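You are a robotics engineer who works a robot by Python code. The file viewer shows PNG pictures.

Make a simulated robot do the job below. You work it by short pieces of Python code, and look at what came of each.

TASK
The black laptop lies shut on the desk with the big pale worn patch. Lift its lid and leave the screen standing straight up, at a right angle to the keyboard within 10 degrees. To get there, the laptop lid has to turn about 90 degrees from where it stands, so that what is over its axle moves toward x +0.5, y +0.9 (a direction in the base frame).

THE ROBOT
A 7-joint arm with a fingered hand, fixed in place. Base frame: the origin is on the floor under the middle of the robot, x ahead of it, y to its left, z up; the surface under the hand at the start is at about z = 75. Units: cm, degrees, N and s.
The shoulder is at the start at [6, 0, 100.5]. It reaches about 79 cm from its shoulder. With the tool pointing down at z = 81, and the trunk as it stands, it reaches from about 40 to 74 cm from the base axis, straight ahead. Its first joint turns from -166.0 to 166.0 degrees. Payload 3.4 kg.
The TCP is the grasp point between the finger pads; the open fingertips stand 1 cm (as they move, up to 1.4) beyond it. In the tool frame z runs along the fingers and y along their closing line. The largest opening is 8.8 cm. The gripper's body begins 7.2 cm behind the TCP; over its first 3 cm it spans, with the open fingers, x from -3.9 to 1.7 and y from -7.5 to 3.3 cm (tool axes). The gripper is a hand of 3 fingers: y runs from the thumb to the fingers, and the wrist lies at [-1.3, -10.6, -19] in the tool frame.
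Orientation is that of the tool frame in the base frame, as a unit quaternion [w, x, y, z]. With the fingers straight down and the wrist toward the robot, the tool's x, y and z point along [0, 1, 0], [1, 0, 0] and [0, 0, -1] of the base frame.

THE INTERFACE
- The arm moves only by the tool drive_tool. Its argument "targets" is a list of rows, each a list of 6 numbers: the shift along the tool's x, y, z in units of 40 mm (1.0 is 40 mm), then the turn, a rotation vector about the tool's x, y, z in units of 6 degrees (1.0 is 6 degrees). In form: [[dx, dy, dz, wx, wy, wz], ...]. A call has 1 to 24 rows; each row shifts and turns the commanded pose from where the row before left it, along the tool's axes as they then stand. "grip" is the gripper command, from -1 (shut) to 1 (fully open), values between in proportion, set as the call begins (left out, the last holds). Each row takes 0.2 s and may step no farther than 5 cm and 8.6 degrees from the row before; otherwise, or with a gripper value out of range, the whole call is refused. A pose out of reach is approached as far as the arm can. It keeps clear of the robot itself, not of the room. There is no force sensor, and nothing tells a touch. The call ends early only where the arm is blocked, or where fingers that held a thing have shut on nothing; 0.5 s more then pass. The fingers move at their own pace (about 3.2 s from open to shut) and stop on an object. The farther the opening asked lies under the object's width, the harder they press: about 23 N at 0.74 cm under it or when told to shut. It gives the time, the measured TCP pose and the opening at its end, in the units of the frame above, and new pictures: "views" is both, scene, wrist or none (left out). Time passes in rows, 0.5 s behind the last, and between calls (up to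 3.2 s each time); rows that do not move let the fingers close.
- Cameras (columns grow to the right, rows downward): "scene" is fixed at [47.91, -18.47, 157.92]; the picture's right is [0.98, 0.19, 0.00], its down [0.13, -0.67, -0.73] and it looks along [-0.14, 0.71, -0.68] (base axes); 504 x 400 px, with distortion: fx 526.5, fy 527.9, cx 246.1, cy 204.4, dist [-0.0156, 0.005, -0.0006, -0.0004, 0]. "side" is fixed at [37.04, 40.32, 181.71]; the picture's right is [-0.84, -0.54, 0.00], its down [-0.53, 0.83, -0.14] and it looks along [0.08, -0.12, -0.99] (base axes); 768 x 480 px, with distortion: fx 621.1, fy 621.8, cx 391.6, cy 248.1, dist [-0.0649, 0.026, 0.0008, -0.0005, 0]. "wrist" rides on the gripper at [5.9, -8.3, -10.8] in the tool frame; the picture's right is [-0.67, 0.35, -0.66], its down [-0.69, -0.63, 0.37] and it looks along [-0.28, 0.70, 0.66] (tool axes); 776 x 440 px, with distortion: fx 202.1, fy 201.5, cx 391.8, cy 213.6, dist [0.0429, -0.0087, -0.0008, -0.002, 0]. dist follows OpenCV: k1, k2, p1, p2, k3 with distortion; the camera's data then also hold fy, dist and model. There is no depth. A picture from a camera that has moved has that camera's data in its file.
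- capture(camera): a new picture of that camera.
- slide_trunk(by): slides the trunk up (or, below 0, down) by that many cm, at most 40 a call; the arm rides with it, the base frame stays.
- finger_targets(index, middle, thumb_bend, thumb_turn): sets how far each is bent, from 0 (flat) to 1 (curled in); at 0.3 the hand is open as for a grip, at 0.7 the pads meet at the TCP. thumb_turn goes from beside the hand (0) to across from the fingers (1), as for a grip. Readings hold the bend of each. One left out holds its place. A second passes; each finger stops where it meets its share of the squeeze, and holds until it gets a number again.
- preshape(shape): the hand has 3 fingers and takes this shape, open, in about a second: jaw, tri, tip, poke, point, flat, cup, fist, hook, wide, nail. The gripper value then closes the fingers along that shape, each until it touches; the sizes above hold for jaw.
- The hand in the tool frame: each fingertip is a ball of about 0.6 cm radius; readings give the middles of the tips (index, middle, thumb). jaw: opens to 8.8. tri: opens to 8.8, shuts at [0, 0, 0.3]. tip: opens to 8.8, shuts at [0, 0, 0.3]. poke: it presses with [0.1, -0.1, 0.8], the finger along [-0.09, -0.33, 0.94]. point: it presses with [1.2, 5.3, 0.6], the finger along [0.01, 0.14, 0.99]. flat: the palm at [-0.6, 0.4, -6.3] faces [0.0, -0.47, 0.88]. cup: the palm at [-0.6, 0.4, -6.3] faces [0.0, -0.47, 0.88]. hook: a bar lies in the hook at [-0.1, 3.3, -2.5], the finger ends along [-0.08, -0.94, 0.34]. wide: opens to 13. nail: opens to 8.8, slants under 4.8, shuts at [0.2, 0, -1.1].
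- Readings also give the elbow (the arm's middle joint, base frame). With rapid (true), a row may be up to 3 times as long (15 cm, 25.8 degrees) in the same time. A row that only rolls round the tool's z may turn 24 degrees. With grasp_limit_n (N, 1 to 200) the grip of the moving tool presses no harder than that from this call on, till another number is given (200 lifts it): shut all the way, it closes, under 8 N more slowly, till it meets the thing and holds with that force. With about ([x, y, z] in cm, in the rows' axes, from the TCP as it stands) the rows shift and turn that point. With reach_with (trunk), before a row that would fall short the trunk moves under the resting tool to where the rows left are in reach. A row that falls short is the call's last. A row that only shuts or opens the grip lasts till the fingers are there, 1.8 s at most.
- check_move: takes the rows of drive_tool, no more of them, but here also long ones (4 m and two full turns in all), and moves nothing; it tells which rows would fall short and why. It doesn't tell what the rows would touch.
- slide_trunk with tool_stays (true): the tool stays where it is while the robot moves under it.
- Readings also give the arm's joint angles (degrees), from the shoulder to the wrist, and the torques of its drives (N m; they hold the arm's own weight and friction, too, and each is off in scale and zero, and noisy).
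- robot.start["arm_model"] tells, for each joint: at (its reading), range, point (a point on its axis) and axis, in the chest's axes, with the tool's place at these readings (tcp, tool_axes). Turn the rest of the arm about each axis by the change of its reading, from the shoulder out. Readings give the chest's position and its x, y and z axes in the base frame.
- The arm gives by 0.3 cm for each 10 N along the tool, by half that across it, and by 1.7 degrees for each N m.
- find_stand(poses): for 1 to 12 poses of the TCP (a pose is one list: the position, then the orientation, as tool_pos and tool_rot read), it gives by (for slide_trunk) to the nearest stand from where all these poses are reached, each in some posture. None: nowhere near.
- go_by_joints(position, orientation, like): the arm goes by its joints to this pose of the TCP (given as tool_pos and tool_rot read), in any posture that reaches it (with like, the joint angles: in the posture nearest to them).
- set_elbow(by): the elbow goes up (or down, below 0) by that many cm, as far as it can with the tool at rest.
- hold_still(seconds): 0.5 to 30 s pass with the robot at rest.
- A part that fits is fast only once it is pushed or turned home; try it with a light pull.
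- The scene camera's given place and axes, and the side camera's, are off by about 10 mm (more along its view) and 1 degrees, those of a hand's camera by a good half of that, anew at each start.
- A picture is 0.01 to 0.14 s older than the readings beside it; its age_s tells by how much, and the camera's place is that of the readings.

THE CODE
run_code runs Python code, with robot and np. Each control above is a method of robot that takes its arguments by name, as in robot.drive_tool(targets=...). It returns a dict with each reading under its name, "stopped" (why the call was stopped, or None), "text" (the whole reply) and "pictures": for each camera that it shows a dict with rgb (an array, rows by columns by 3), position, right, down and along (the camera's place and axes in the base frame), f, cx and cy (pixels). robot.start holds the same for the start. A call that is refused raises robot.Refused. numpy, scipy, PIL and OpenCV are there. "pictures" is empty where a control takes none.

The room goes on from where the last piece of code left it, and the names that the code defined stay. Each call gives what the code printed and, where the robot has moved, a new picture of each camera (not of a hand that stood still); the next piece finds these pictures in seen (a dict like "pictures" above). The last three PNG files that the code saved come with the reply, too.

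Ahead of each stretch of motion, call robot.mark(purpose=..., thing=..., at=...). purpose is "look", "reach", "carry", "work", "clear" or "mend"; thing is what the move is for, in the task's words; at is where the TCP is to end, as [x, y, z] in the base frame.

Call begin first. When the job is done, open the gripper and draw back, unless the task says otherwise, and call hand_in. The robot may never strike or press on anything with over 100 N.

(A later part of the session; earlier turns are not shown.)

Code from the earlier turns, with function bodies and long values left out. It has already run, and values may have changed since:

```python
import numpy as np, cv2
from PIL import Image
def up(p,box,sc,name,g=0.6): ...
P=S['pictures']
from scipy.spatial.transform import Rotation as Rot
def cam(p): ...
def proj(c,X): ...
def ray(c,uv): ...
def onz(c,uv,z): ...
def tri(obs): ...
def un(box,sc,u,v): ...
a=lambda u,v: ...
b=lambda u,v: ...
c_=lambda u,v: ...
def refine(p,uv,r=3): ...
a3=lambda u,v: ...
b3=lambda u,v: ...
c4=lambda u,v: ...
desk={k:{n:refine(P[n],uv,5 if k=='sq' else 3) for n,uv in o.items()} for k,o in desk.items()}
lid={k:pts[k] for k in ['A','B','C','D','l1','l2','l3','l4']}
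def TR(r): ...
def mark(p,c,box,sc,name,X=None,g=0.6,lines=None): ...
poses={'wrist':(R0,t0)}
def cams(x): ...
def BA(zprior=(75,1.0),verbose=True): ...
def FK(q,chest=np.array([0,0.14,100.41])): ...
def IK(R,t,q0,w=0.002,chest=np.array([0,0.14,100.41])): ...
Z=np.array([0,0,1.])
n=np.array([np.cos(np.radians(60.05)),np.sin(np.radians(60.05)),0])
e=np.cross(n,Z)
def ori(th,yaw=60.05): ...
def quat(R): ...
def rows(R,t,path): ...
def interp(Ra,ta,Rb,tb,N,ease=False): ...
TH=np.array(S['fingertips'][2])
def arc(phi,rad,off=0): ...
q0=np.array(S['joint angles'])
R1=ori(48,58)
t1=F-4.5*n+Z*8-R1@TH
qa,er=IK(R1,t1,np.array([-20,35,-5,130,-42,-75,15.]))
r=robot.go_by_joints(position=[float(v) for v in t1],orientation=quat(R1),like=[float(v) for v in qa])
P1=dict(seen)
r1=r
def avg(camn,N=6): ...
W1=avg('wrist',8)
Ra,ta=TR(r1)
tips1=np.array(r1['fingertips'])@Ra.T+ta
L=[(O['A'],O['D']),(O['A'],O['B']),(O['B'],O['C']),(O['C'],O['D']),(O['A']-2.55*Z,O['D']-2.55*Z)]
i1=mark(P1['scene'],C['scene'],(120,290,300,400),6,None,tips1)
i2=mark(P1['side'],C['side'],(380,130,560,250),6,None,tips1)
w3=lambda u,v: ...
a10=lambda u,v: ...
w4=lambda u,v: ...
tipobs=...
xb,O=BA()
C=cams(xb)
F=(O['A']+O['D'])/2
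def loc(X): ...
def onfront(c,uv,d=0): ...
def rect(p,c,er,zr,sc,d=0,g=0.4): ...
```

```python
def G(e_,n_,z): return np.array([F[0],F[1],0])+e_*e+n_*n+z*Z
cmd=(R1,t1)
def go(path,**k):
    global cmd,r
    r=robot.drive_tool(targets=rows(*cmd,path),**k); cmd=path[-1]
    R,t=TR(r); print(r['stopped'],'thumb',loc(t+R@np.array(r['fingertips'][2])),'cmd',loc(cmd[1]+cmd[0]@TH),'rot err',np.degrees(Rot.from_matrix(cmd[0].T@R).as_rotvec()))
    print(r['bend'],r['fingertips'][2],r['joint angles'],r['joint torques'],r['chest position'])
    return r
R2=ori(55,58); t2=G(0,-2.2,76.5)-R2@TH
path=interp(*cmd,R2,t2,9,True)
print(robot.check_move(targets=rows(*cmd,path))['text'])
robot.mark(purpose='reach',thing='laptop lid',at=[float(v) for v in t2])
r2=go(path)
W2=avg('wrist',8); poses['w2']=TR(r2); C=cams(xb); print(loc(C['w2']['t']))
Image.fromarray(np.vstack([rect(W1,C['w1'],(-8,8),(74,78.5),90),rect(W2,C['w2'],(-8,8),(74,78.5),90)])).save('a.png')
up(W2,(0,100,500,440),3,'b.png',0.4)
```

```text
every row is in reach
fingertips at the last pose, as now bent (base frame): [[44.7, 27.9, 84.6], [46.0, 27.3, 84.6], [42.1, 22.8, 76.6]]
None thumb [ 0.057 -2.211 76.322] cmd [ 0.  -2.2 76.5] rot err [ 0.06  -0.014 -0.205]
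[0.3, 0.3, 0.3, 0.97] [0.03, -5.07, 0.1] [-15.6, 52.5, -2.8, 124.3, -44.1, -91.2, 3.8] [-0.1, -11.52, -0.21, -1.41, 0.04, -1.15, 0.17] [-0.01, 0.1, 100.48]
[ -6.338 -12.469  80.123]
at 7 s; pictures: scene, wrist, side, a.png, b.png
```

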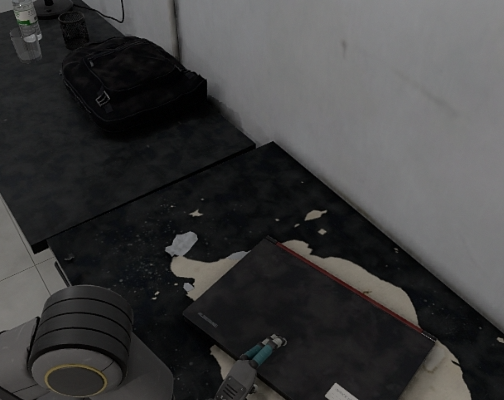

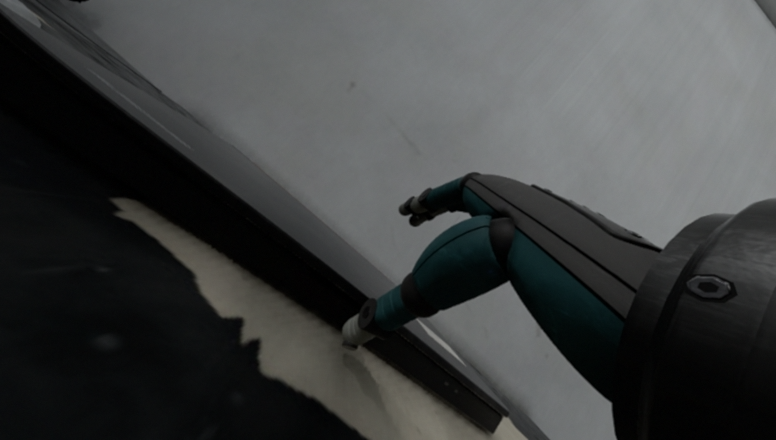

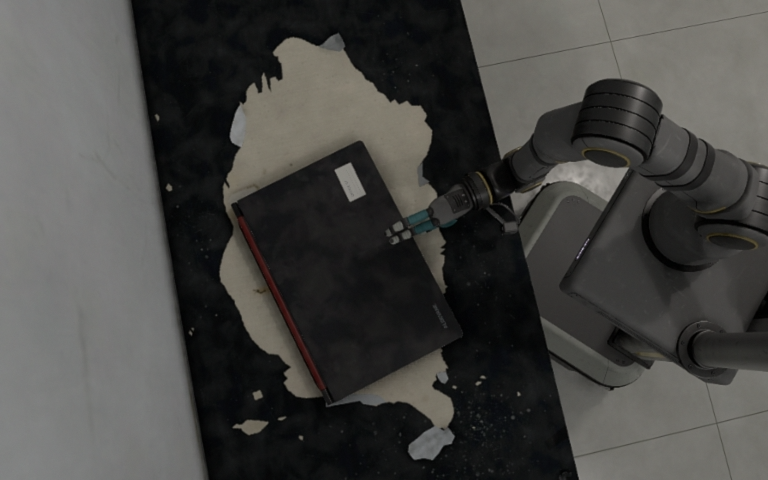

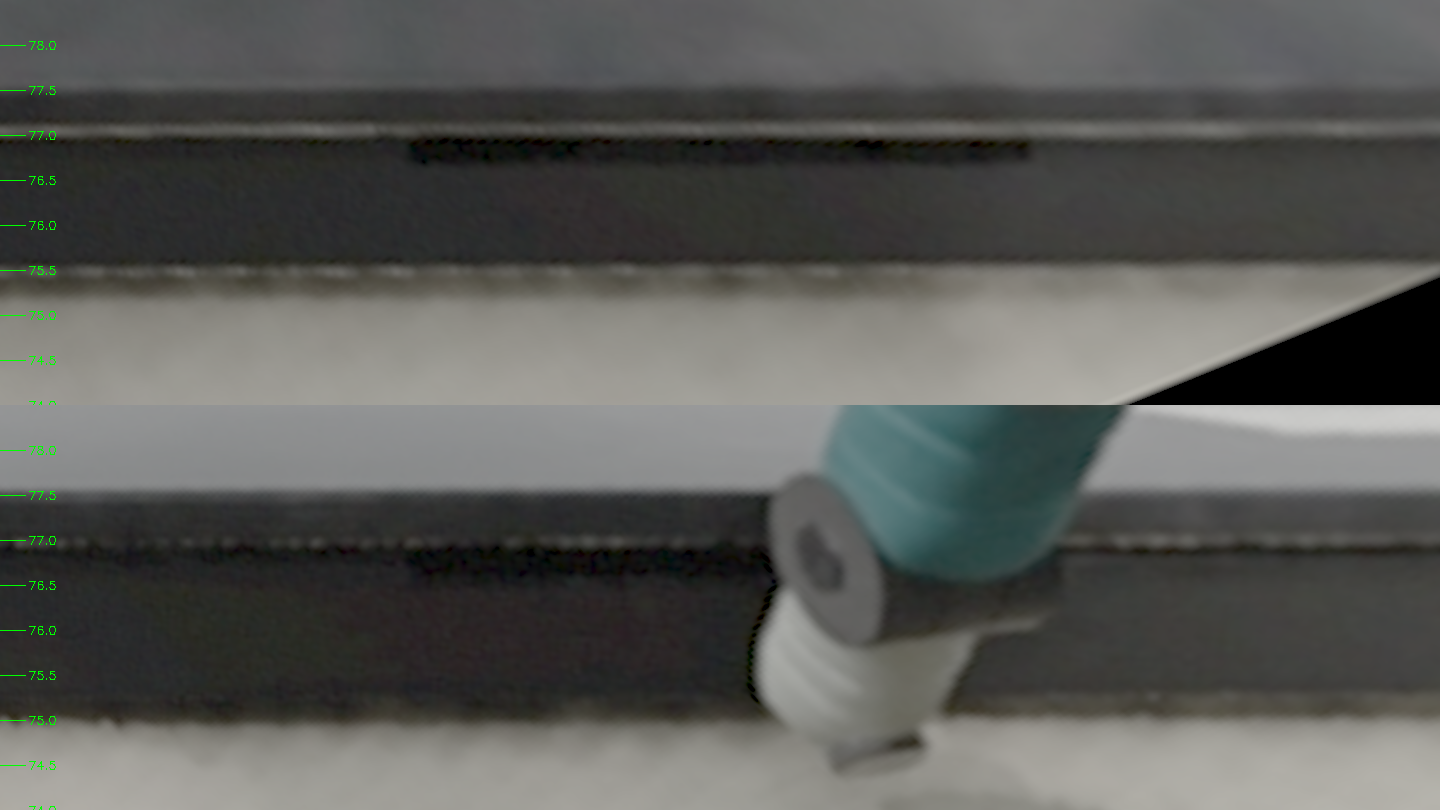

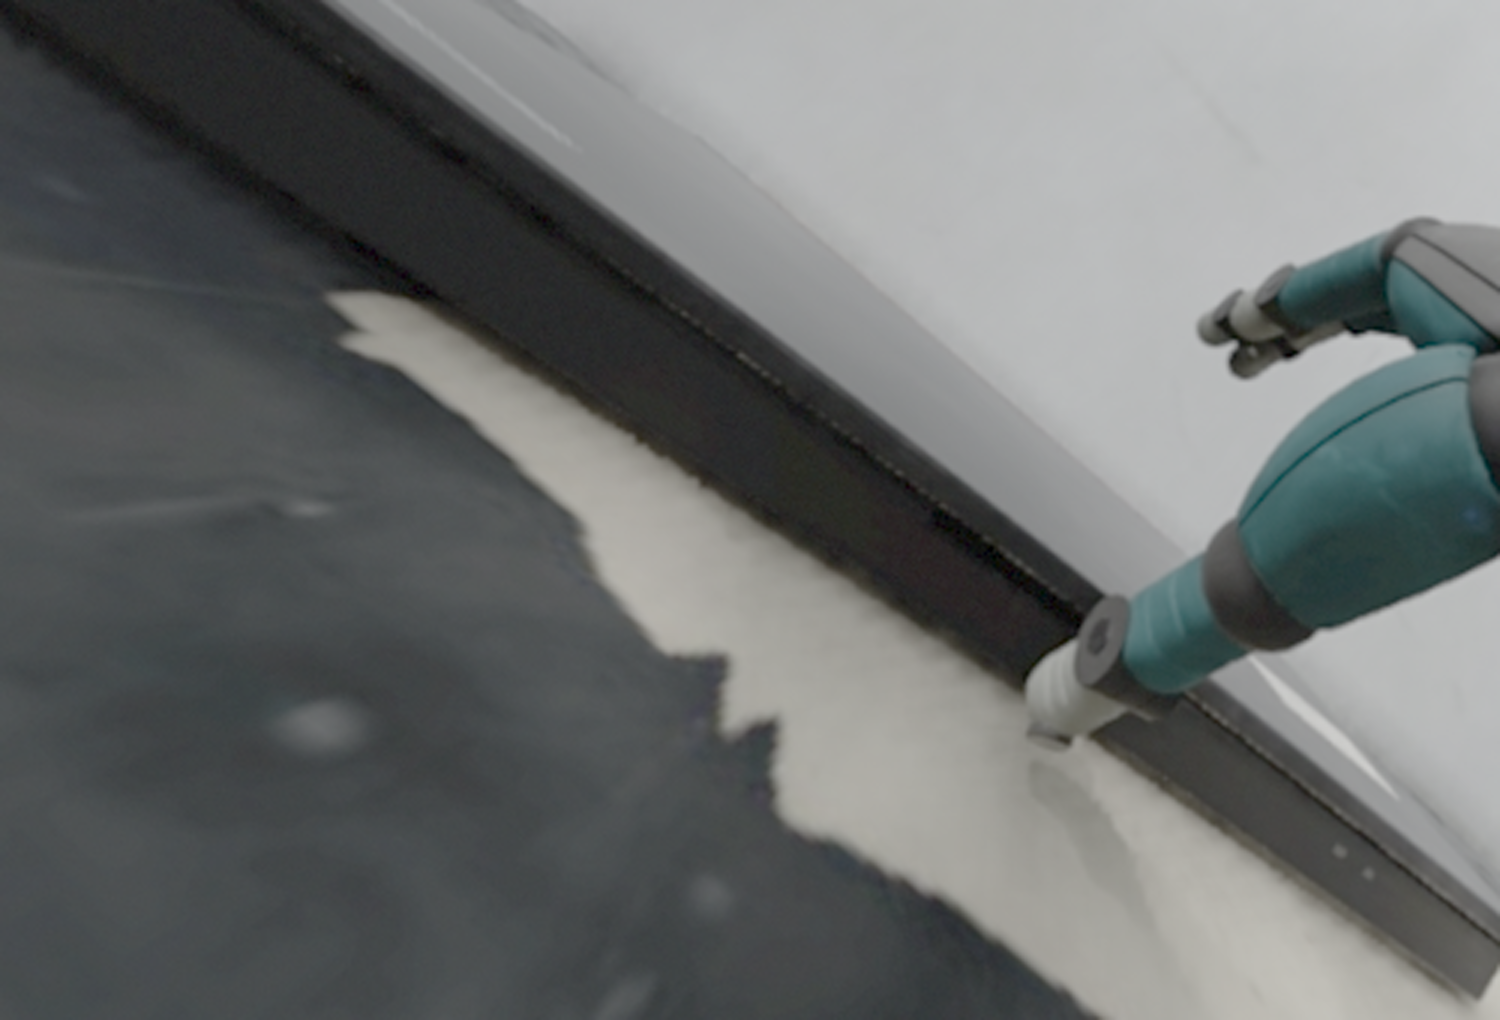

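```python
Image.fromarray(rect(W2,C['w2'],(12,22),(74,78.5),130,g=0.5)).save('a.png')
up(W2,(465,385,535,440),16,'b.png',0.5)
Image.fromarray(np.vstack([rect(P['scene'],C['scene'],(-21,2),(72,81),60,g=.5),rect(P['side'],C['side'],(-21,2),(72,81),60,g=.5)])).save('c.png')
print([robot.capture(camera='scene').get('joint torques') for _ in range(3)])
```

```text
[None, None, None]
at 7 s; pictures: a.png, b.png, c.png
```

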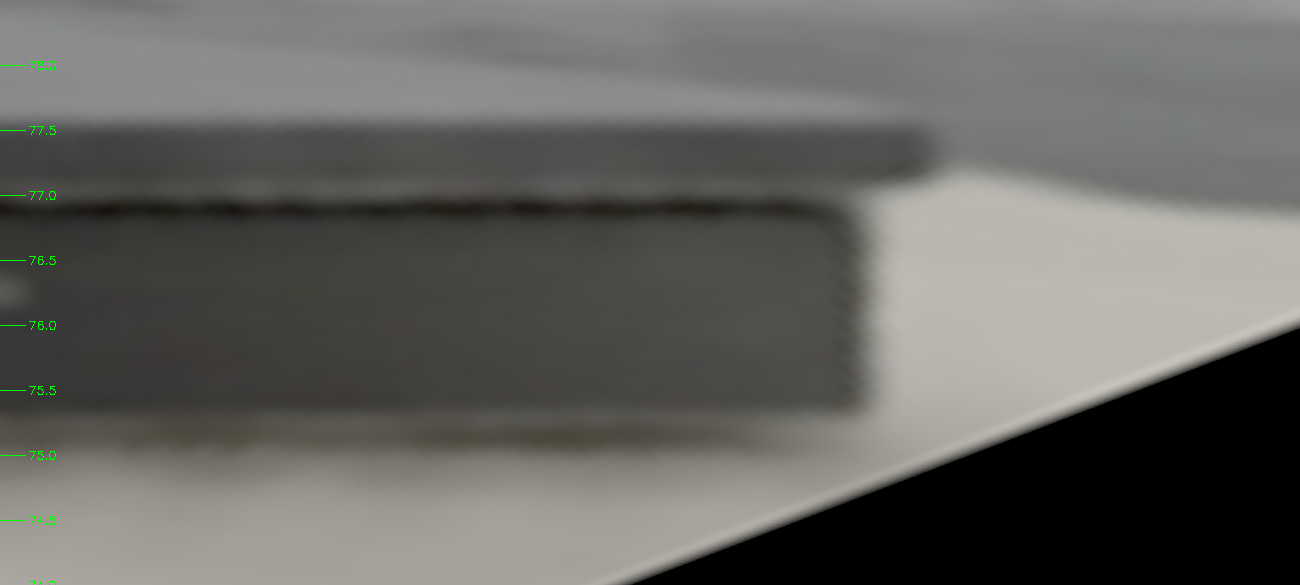

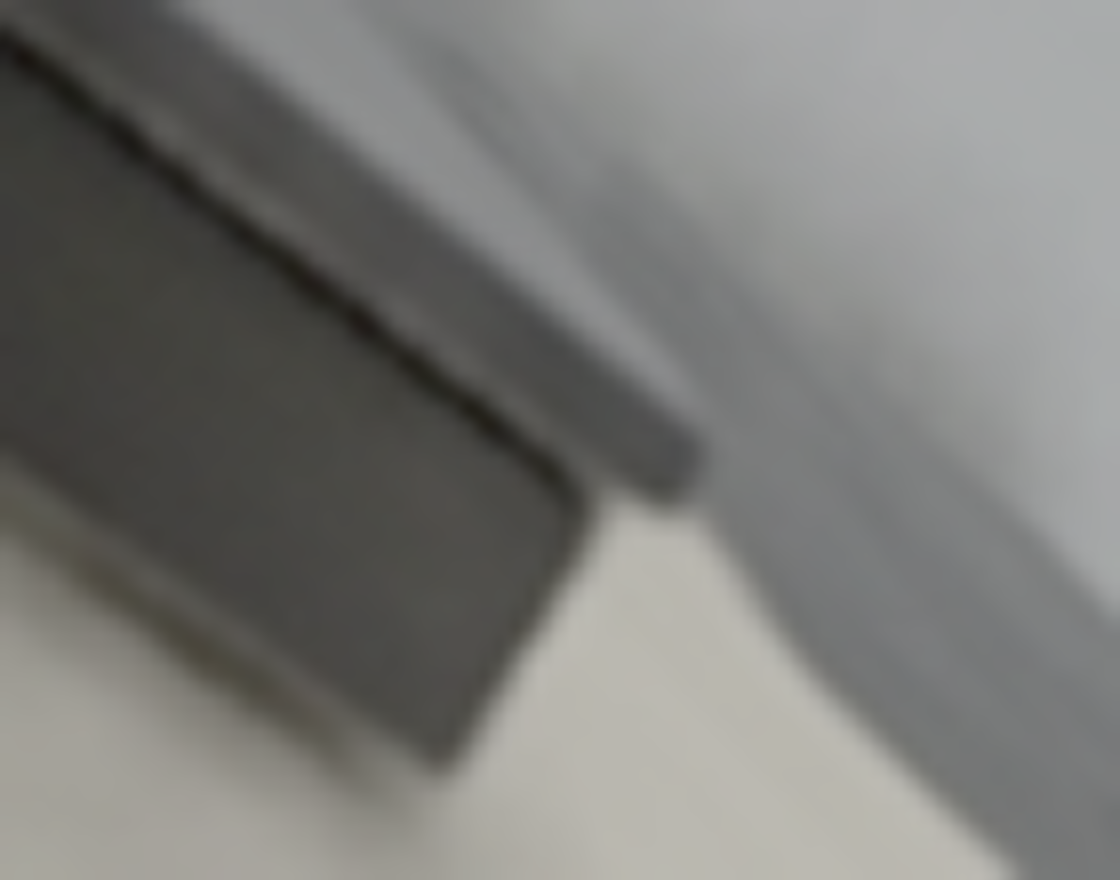

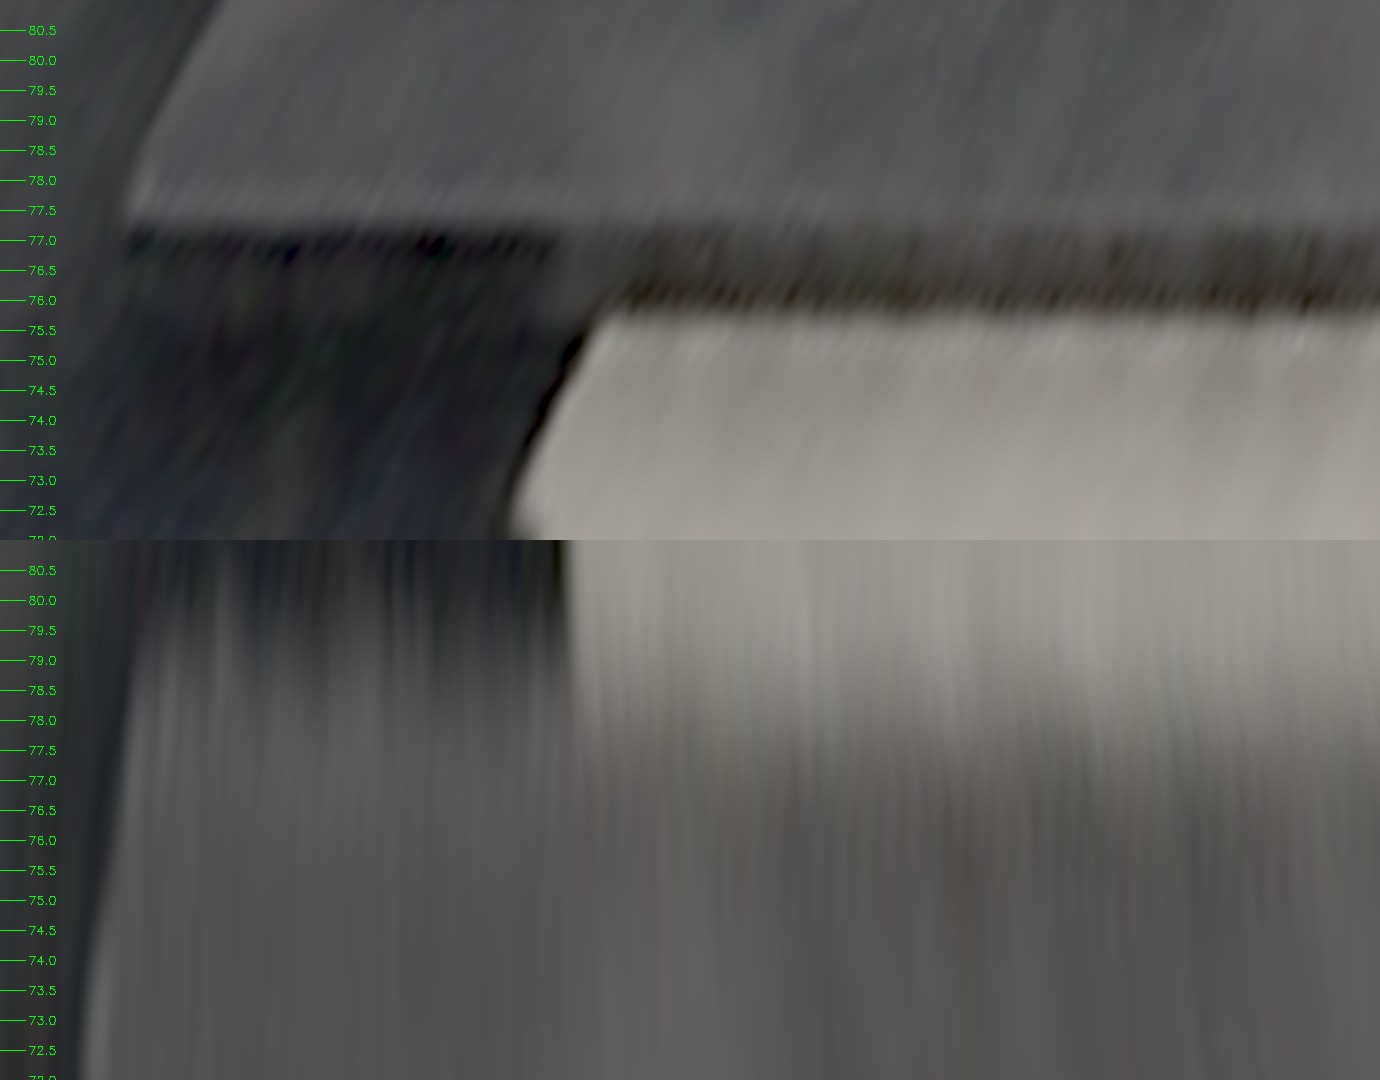

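```python
for uv in [b(97,335),b(483,1137),b(285,730)]: print('hinge side',loc(onz(C['side'],uv,77.15)))
for uv in [a(760,290),a(560,170),a(960,412)]: print('hinge scene',onfront(C['scene'],uv,24.85))
t3=G(0,-0.38,76.35)-R2@TH
robot.mark(purpose='reach',thing='laptop lid',at=[float(v) for v in t3])
path=[(R2,G(0,nn,zz)-R2@TH) for nn,zz in [(-1.6,76.4),(-1.1,76.35),(-.75,76.35),(-.52,76.35),(-.38,76.35)]]
r3=go(path)
W3=avg('wrist',6); poses['w3']=TR(r3); C=cams(xb)
Image.fromarray(np.vstack([rect(W2,C['w2'],(-6,21),(74,78.5),60),rect(W3,C['w3'],(-6,21),(74,78.5),60)])).save('a.png')
up(W3,(260,230,460,400),6,'b.png',0.4)
```

```text
hinge side [19.092 24.939 77.15 ]
hinge side [-19.164  25.01   77.15 ]
hinge side [-0.154 25.016 77.15 ]
hinge scene [ 1.366 24.85  77.66 ]
hinge scene [-10.43   24.85   77.501]
hinge scene [12.032 24.85  77.668]
None thumb [ 0.086 -0.424 76.331] cmd [-0.   -0.38 76.35] rot err [ 0.06  -0.014 -0.205]
[0.3, 0.3, 0.29, 0.97] [-0.01, -5.06, 0.1] [-16.6, 53.0, -1.5, 121.8, -42.3, -88.8, 4.3] [-0.5, -11.79, 0.69, -1.64, 0.22, -1.03, 0.11] [-0.01, 0.09, 100.48]
at 9 s; pictures: scene, wrist, side, a.png, b.png
```

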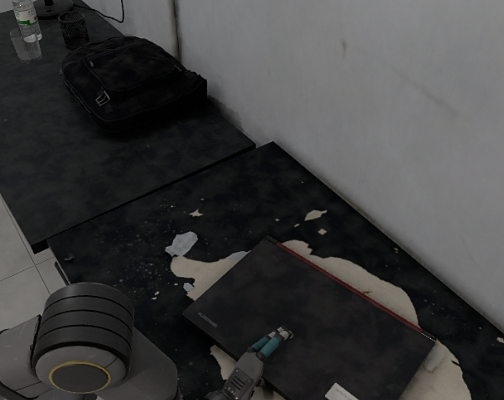

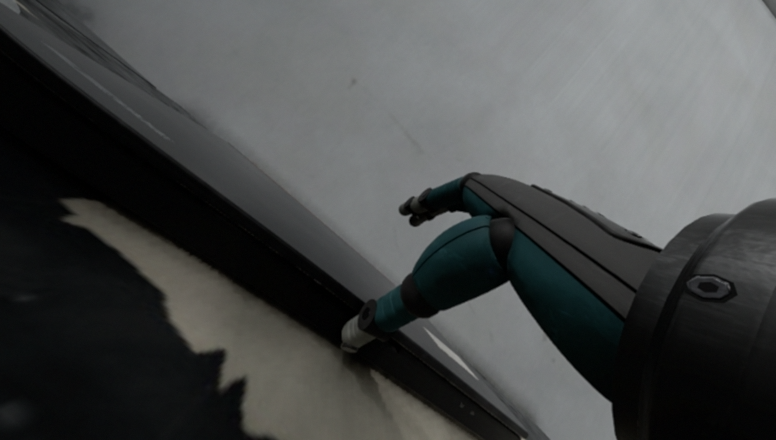

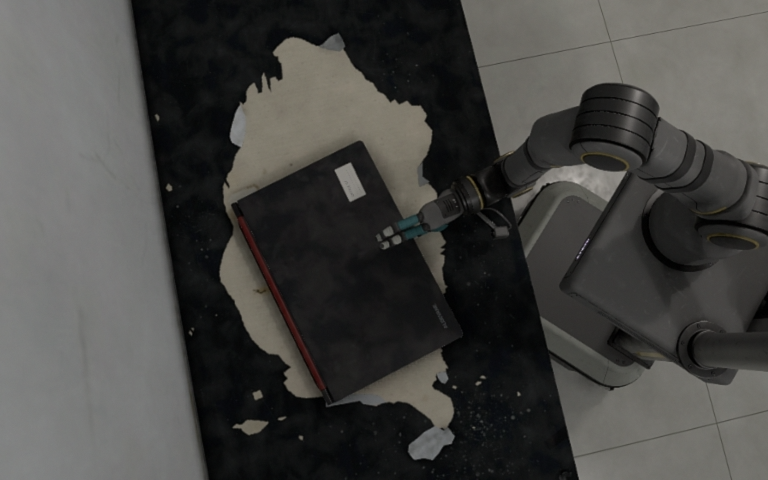

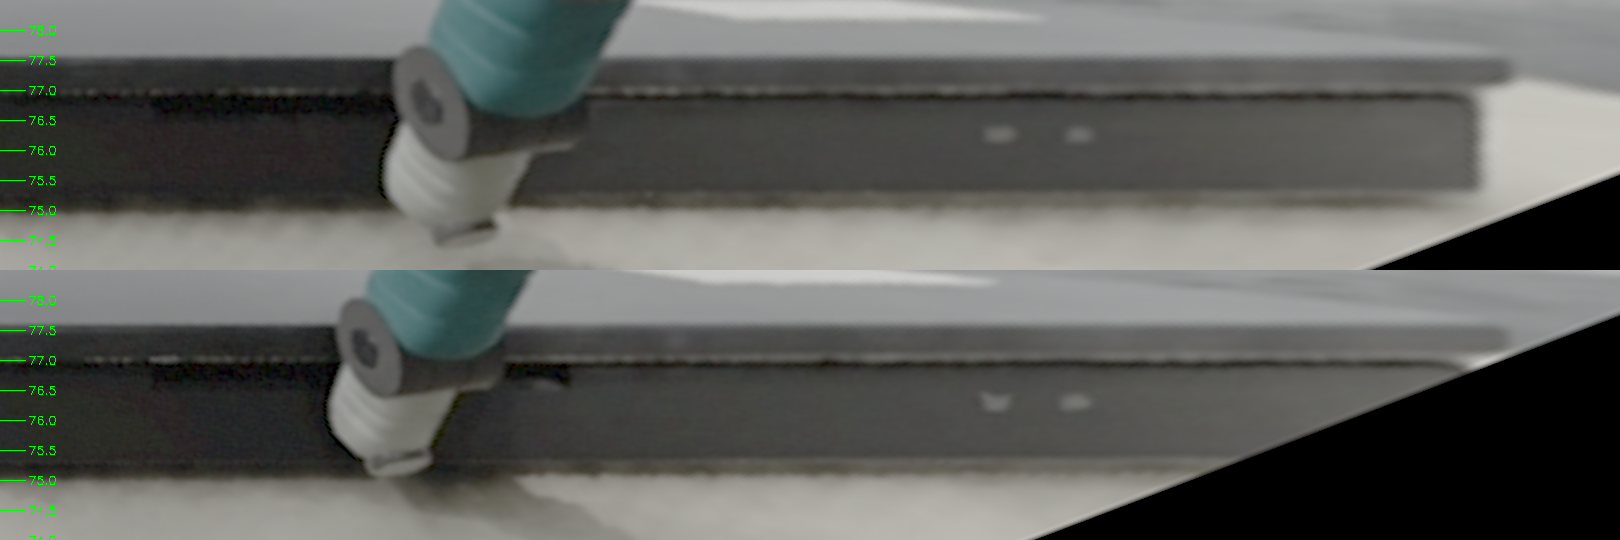

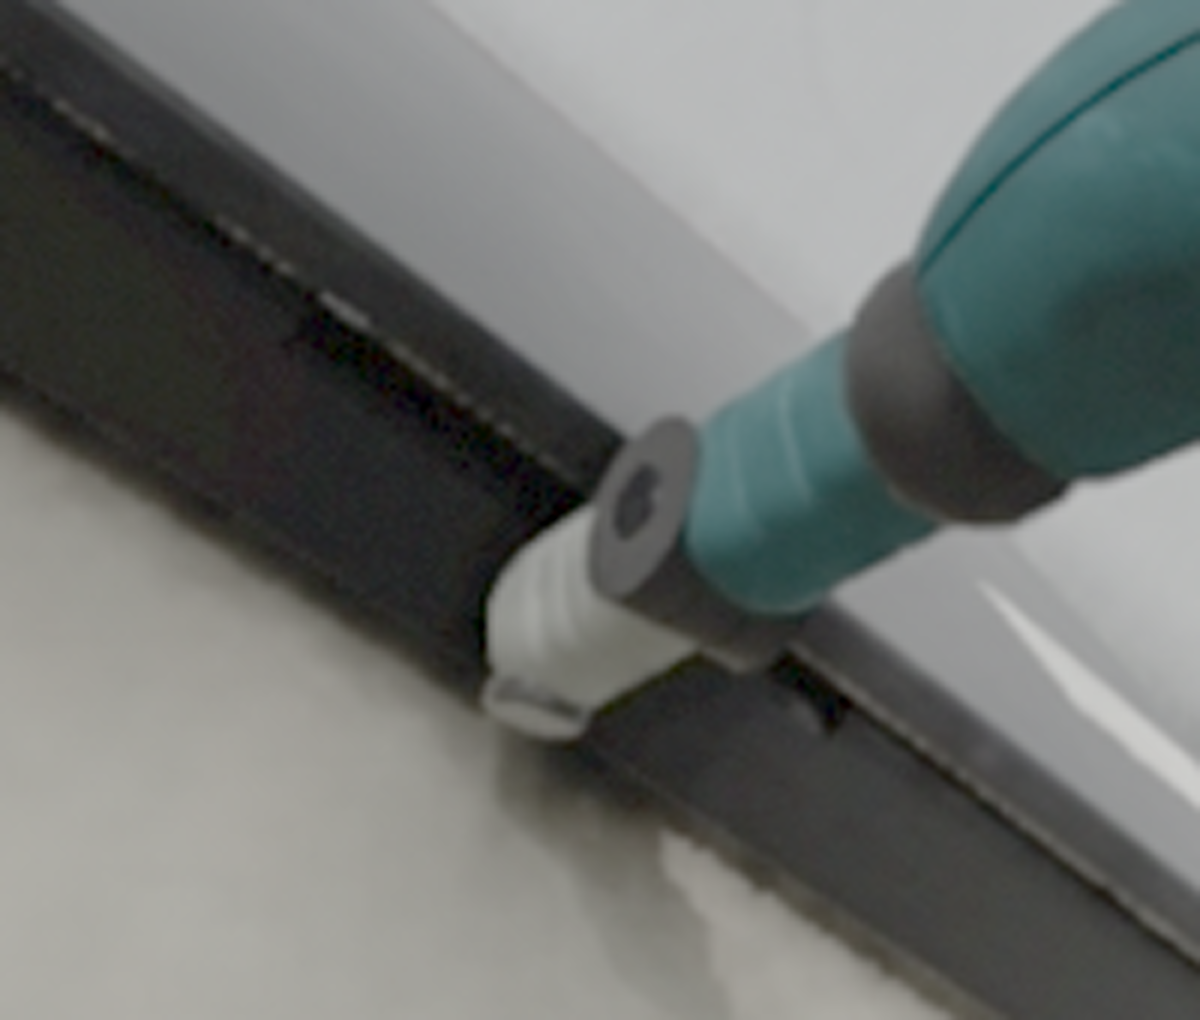

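```python
way=[(-.36,76.6),(-.31,76.9),(-.22,77.3),(-.1,77.8),(.02,78.4),(.14,79.1),(.27,79.8),(.38,80.4)]
path=[(R2,G(0,nn,zz)-R2@TH) for nn,zz in way]
robot.mark(purpose='work',thing='laptop lid',at=[float(v) for v in path[-1][1]])
r4=go(path)
W4=avg('wrist',4); poses['w4']=TR(r4); C=cams(xb)
Image.fromarray(rect(W4,C['w4'],(-8,12),(74,83),70)).save('a.png')
up(W4,(260,230,460,400),6,'b.png',0.4)
```

```text
None thumb [ 0.102  0.309 80.545] cmd [ 0.    0.38 80.4 ] rot err [ 0.088  0.084 -0.154]
[0.3, 0.3, 0.3, 0.97] [-0.02, -5.01, 0.01] [-16.9, 44.2, -0.8, 124.9, -42.0, -84.2, 7.6] [-0.24, -10.46, 0.23, -2.08, 0.17, -1.16, 0.08] [-0.01, 0.1, 100.48]
at 11 s; pictures: scene, wrist, side, a.png, b.png
```

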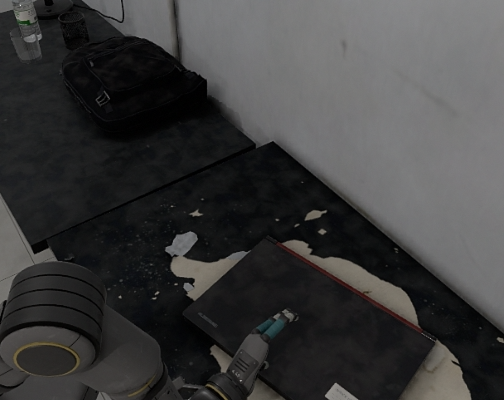

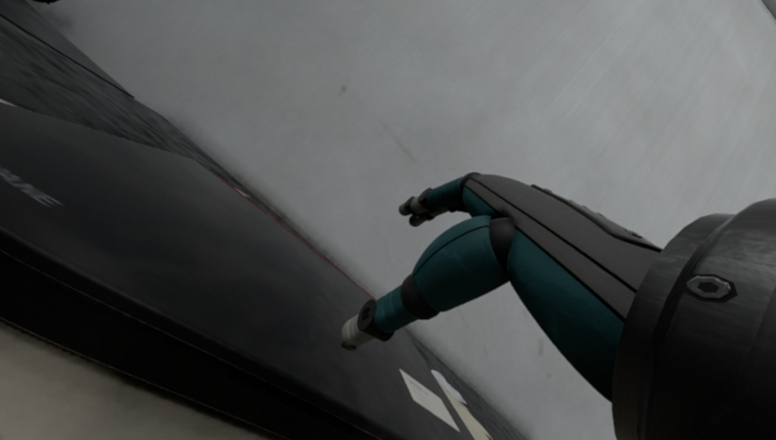

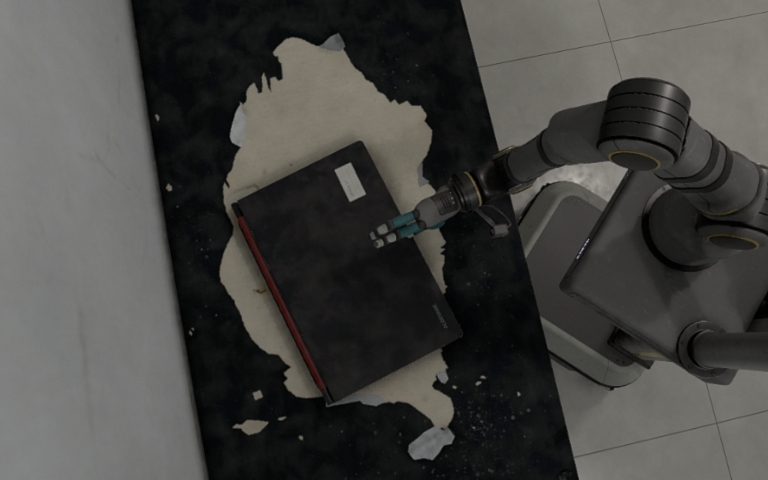

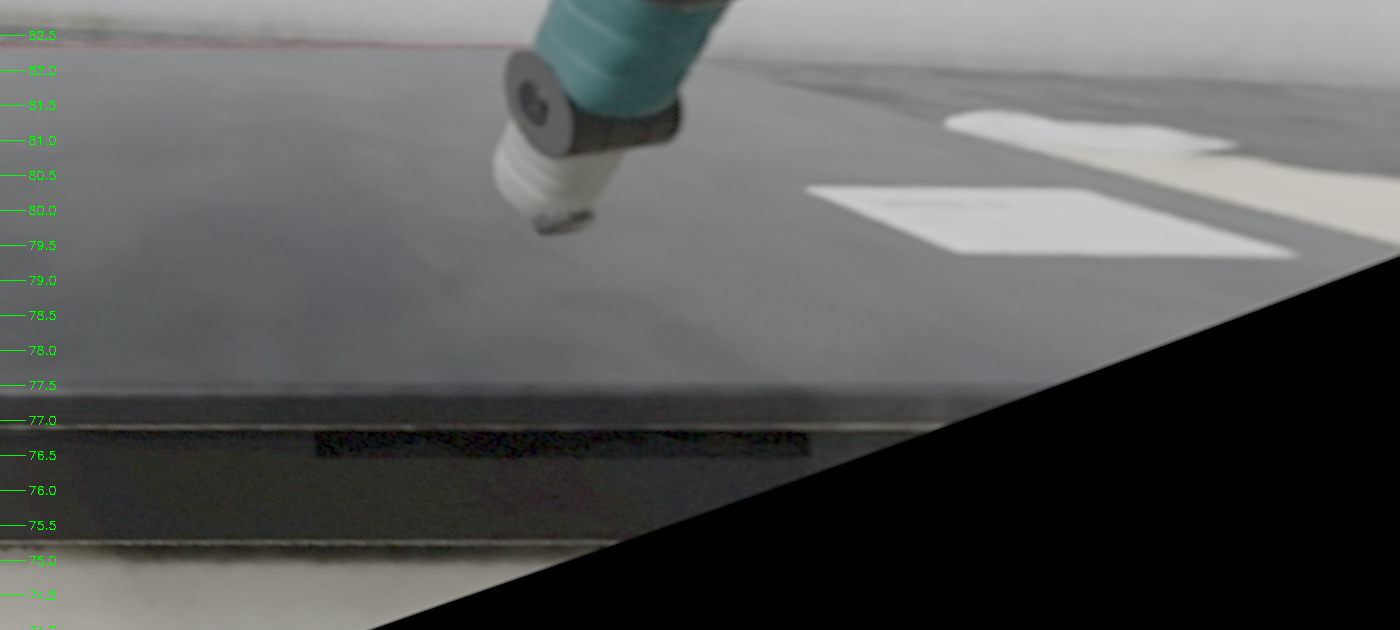

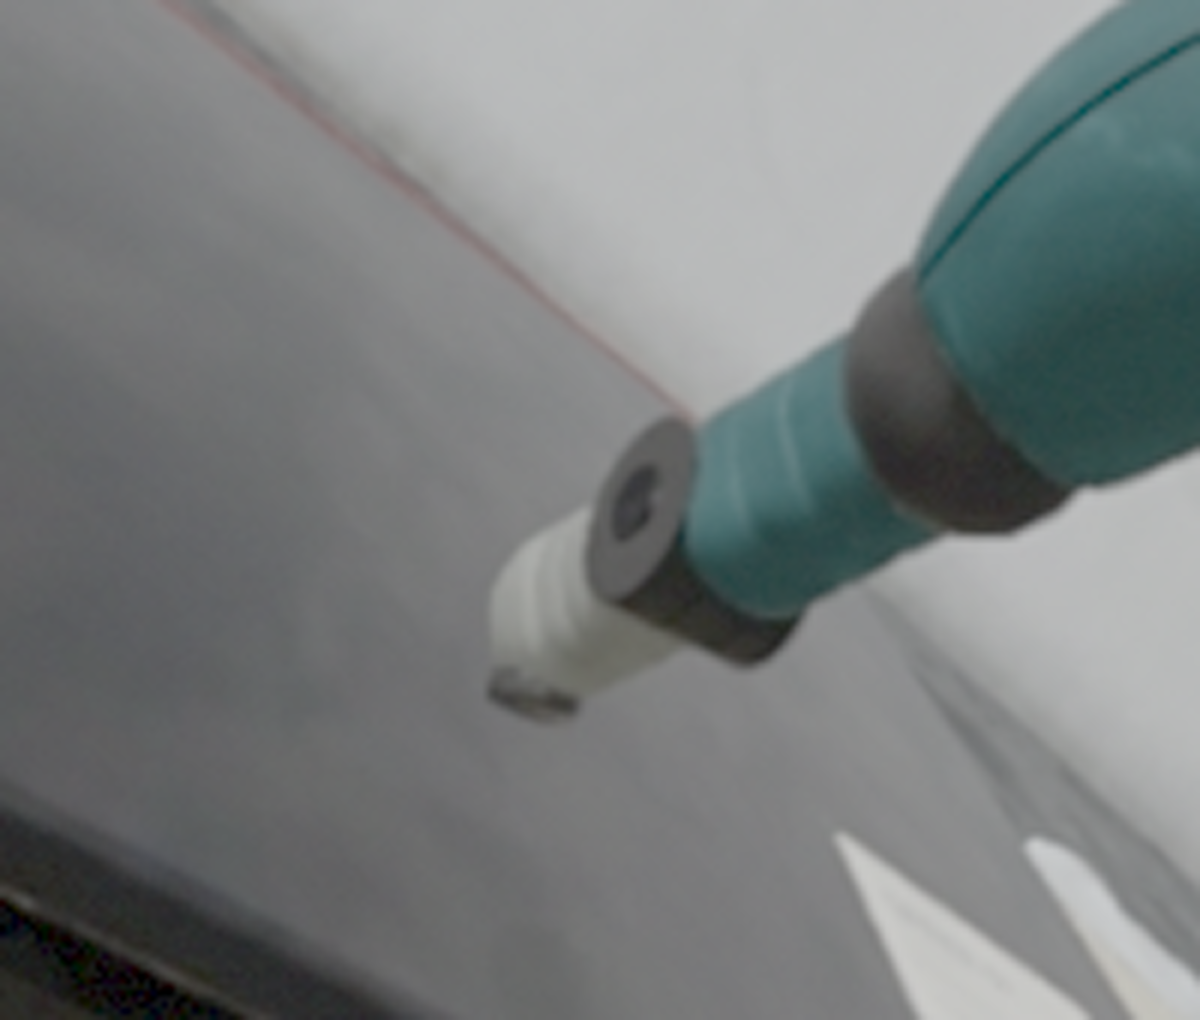

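```python
ims=[mark(W,C[k],(330,290,400,360),8,None,(TR(rr)[1]+TR(rr)[0]@TH),0.5) for W,k,rr in [(W1,'w1',r1),(W2,'w2',r2),(W3,'w3',r3),(W4,'w4',r4)]]
Image.fromarray(np.vstack([np.hstack(ims[:2]),np.hstack(ims[2:])])).save('a.png')
g=lambda p:cv2.cvtColor(np.clip(p['rgb'],0,255).astype(np.float32),cv2.COLOR_RGB2GRAY)
def shift(p,q,box):
    A_=g(p)[box[1]:box[3],box[0]:box[2]];M=np.array([[1,0,box[0]],[0,1,box[1]]],np.float32)
    cc,M=cv2.findTransformECC(A_,g(q),M,cv2.MOTION_TRANSLATION,(3,200,1e-6),None,1)
    return (M[:,2]-box[:2]).round(2),round(cc,3)
print('label',shift(P['side'],seen['side'],(330,158,372,206)),'desk',shift(P['side'],seen['side'],(228,385,275,440)),'hinge',shift(P['side'],seen['side'],(225,195,255,230)))
for nm,bx in dict(knuckle=(360,302,380,326),mid=(402,280,432,312),ball=(347,322,360,340)).items():
    print(nm,shift(W2,W3,bx),shift(W2,W4,bx))
im=np.dstack([g(W2),g(W3),g(W3)])[200:370,320:520]; im=(255*(im/255)**.5).astype(np.uint8)
Image.fromarray(cv2.resize(im,None,fx=6,fy=6,interpolation=cv2.INTER_CUBIC)).save('b.png')
def Jt(rr,tip):
    q=np.array(rr['joint angles']);R,t,_=FK(q);p=t+R@tip;J=[]
    for i in range(7):
        d=q.copy();d[i]+=.01;R_,t_,_=FK(d);J.append((t_+R_@tip-p)/np.radians(.01)/100)
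    return np.array(J)@np.array([e,n,Z]).T
print(Jt(r3,TH)); print(np.array(r3['joint torques'])-r2['joint torques'])
```

```text
label (array([-0.03, -0.  ]), 0.999) desk (array([0.  , 0.01]), 0.999) hinge (array([ 0.01, -0.  ]), 0.999)
knuckle (array([-0.34,  1.6 ]), 0.977) (array([0.84, 3.17]), 0.536)
mid (array([-0.01,  0.37]), 0.991) (array([-0.13,  1.64]), 0.986)
ball (array([-0.01,  2.64]), 0.965) (array([-0.6 ,  1.13]), 0.991)
[[ 0.393 -0.2   -0.001]
 [-0.167 -0.175 -0.423]
 [-0.377  0.253  0.101]
 [-0.255 -0.266 -0.192]
 [ 0.184  0.011  0.015]
 [ 0.012 -0.064 -0.187]
 [-0.071  0.002  0.013]]
[-0.4  -0.27  0.9  -0.23  0.18  0.12 -0.06]
at 11 s; pictures: a.png, b.png
```

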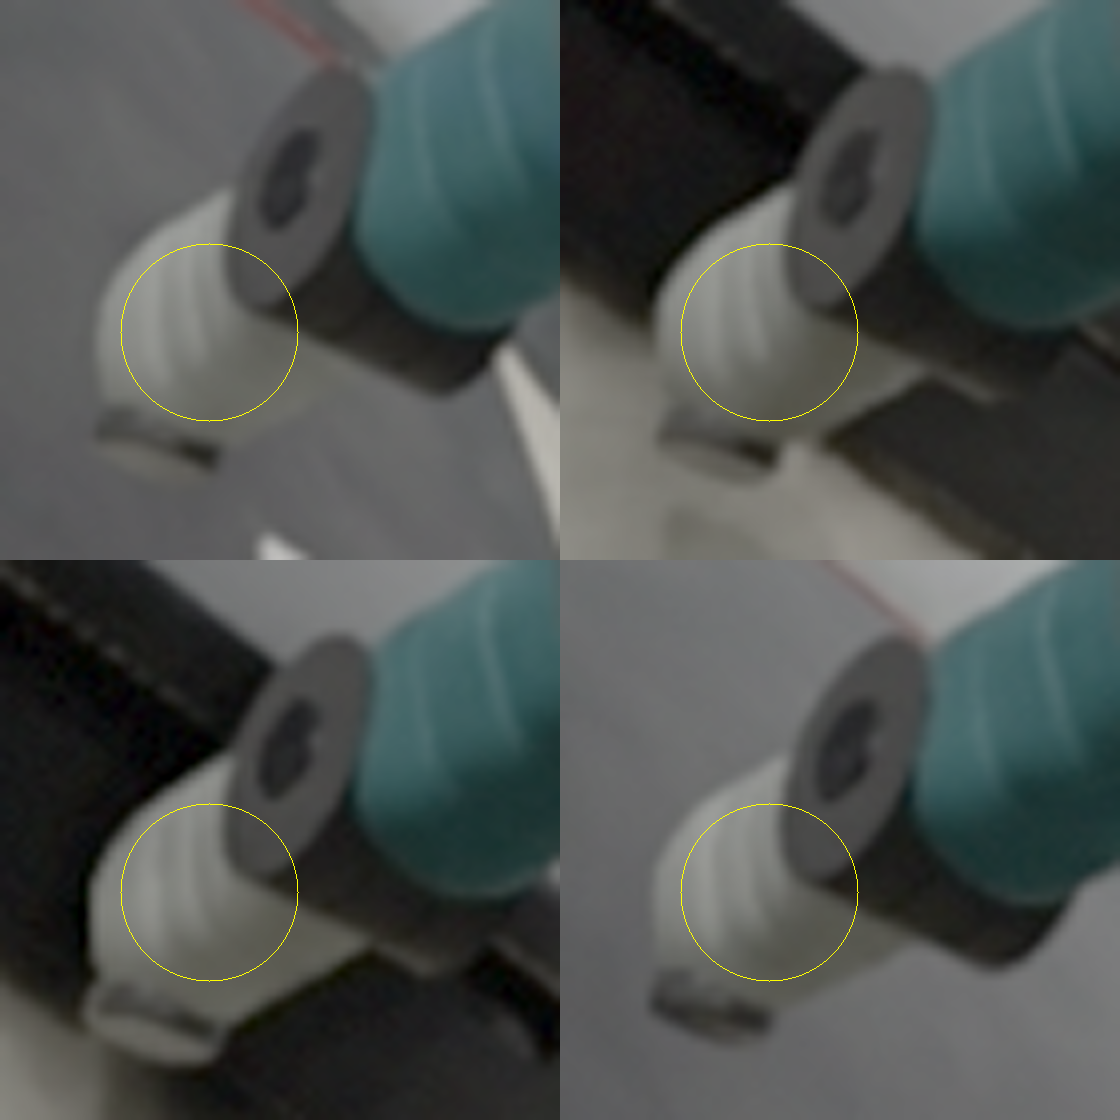

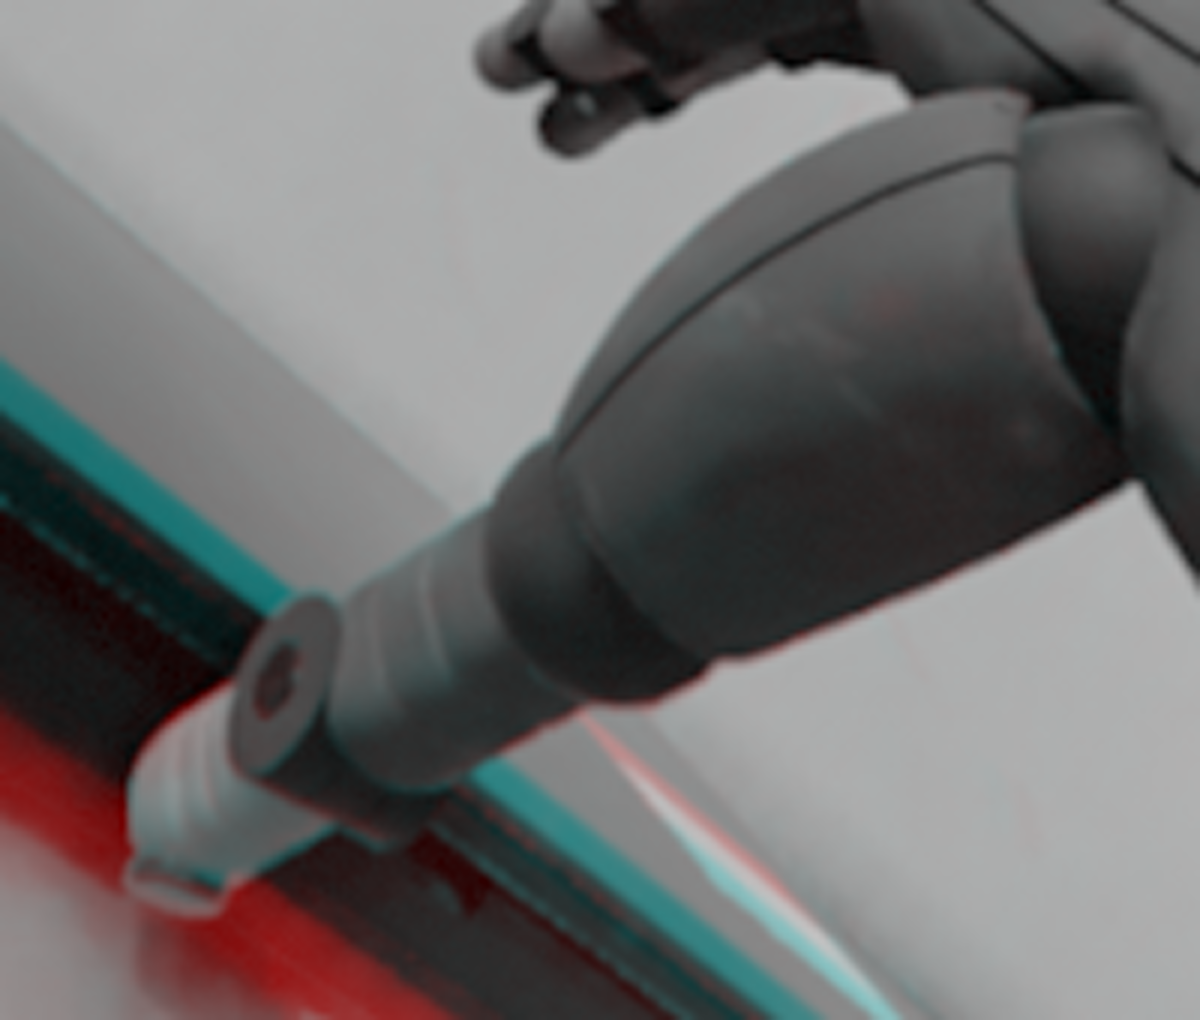

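```python
robot.mark(purpose='mend',thing='laptop lid',at=r4['tool_pos'])
r5=robot.finger_targets(index=0.12,middle=0.12,thumb_bend=0.85); print(r5['text'])
W5=avg('wrist',4); poses['w5']=TR(r5); C=cams(xb)
Ra,ta=TR(r5)
_=mark(W5,C['w5'],(320,150,560,340),6,'a.png',np.array(r5['fingertips'])@Ra.T+ta,0.5)
```

```text
clock: 12.3
tool_pos: [44.9, 27.29, 84.64]
tool_rot: [0.128, 0.243, 0.853, 0.443]
gripper_width: 3.79
shape: fingers
bend: [0.13, 0.12, 0.93, 0.81]
fingertips: [[0.86, 6.75, -0.81], [-0.86, 7.51, -0.38], [0.84, 1.48, -0.92]]
joint angles: [-16.9, 44.3, -0.8, 124.9, -42.0, -84.3, 7.6]
joint torques: [-0.27, -11.03, 0.32, -2.09, 0.17, -1.07, 0.13]
elbow: [25.71, 6.11, 116.81]
trunk travel left (down, up): [-47.8, 11.2]
chest position: [-0.01, 0.1, 100.48]
chest axes: [[1.0, 0.0, 0.0002], [0.0, 1.0, -0.0008], [-0.0002, 0.0008, 1.0]]
at 12 s; pictures: scene, wrist, side, a.png
```

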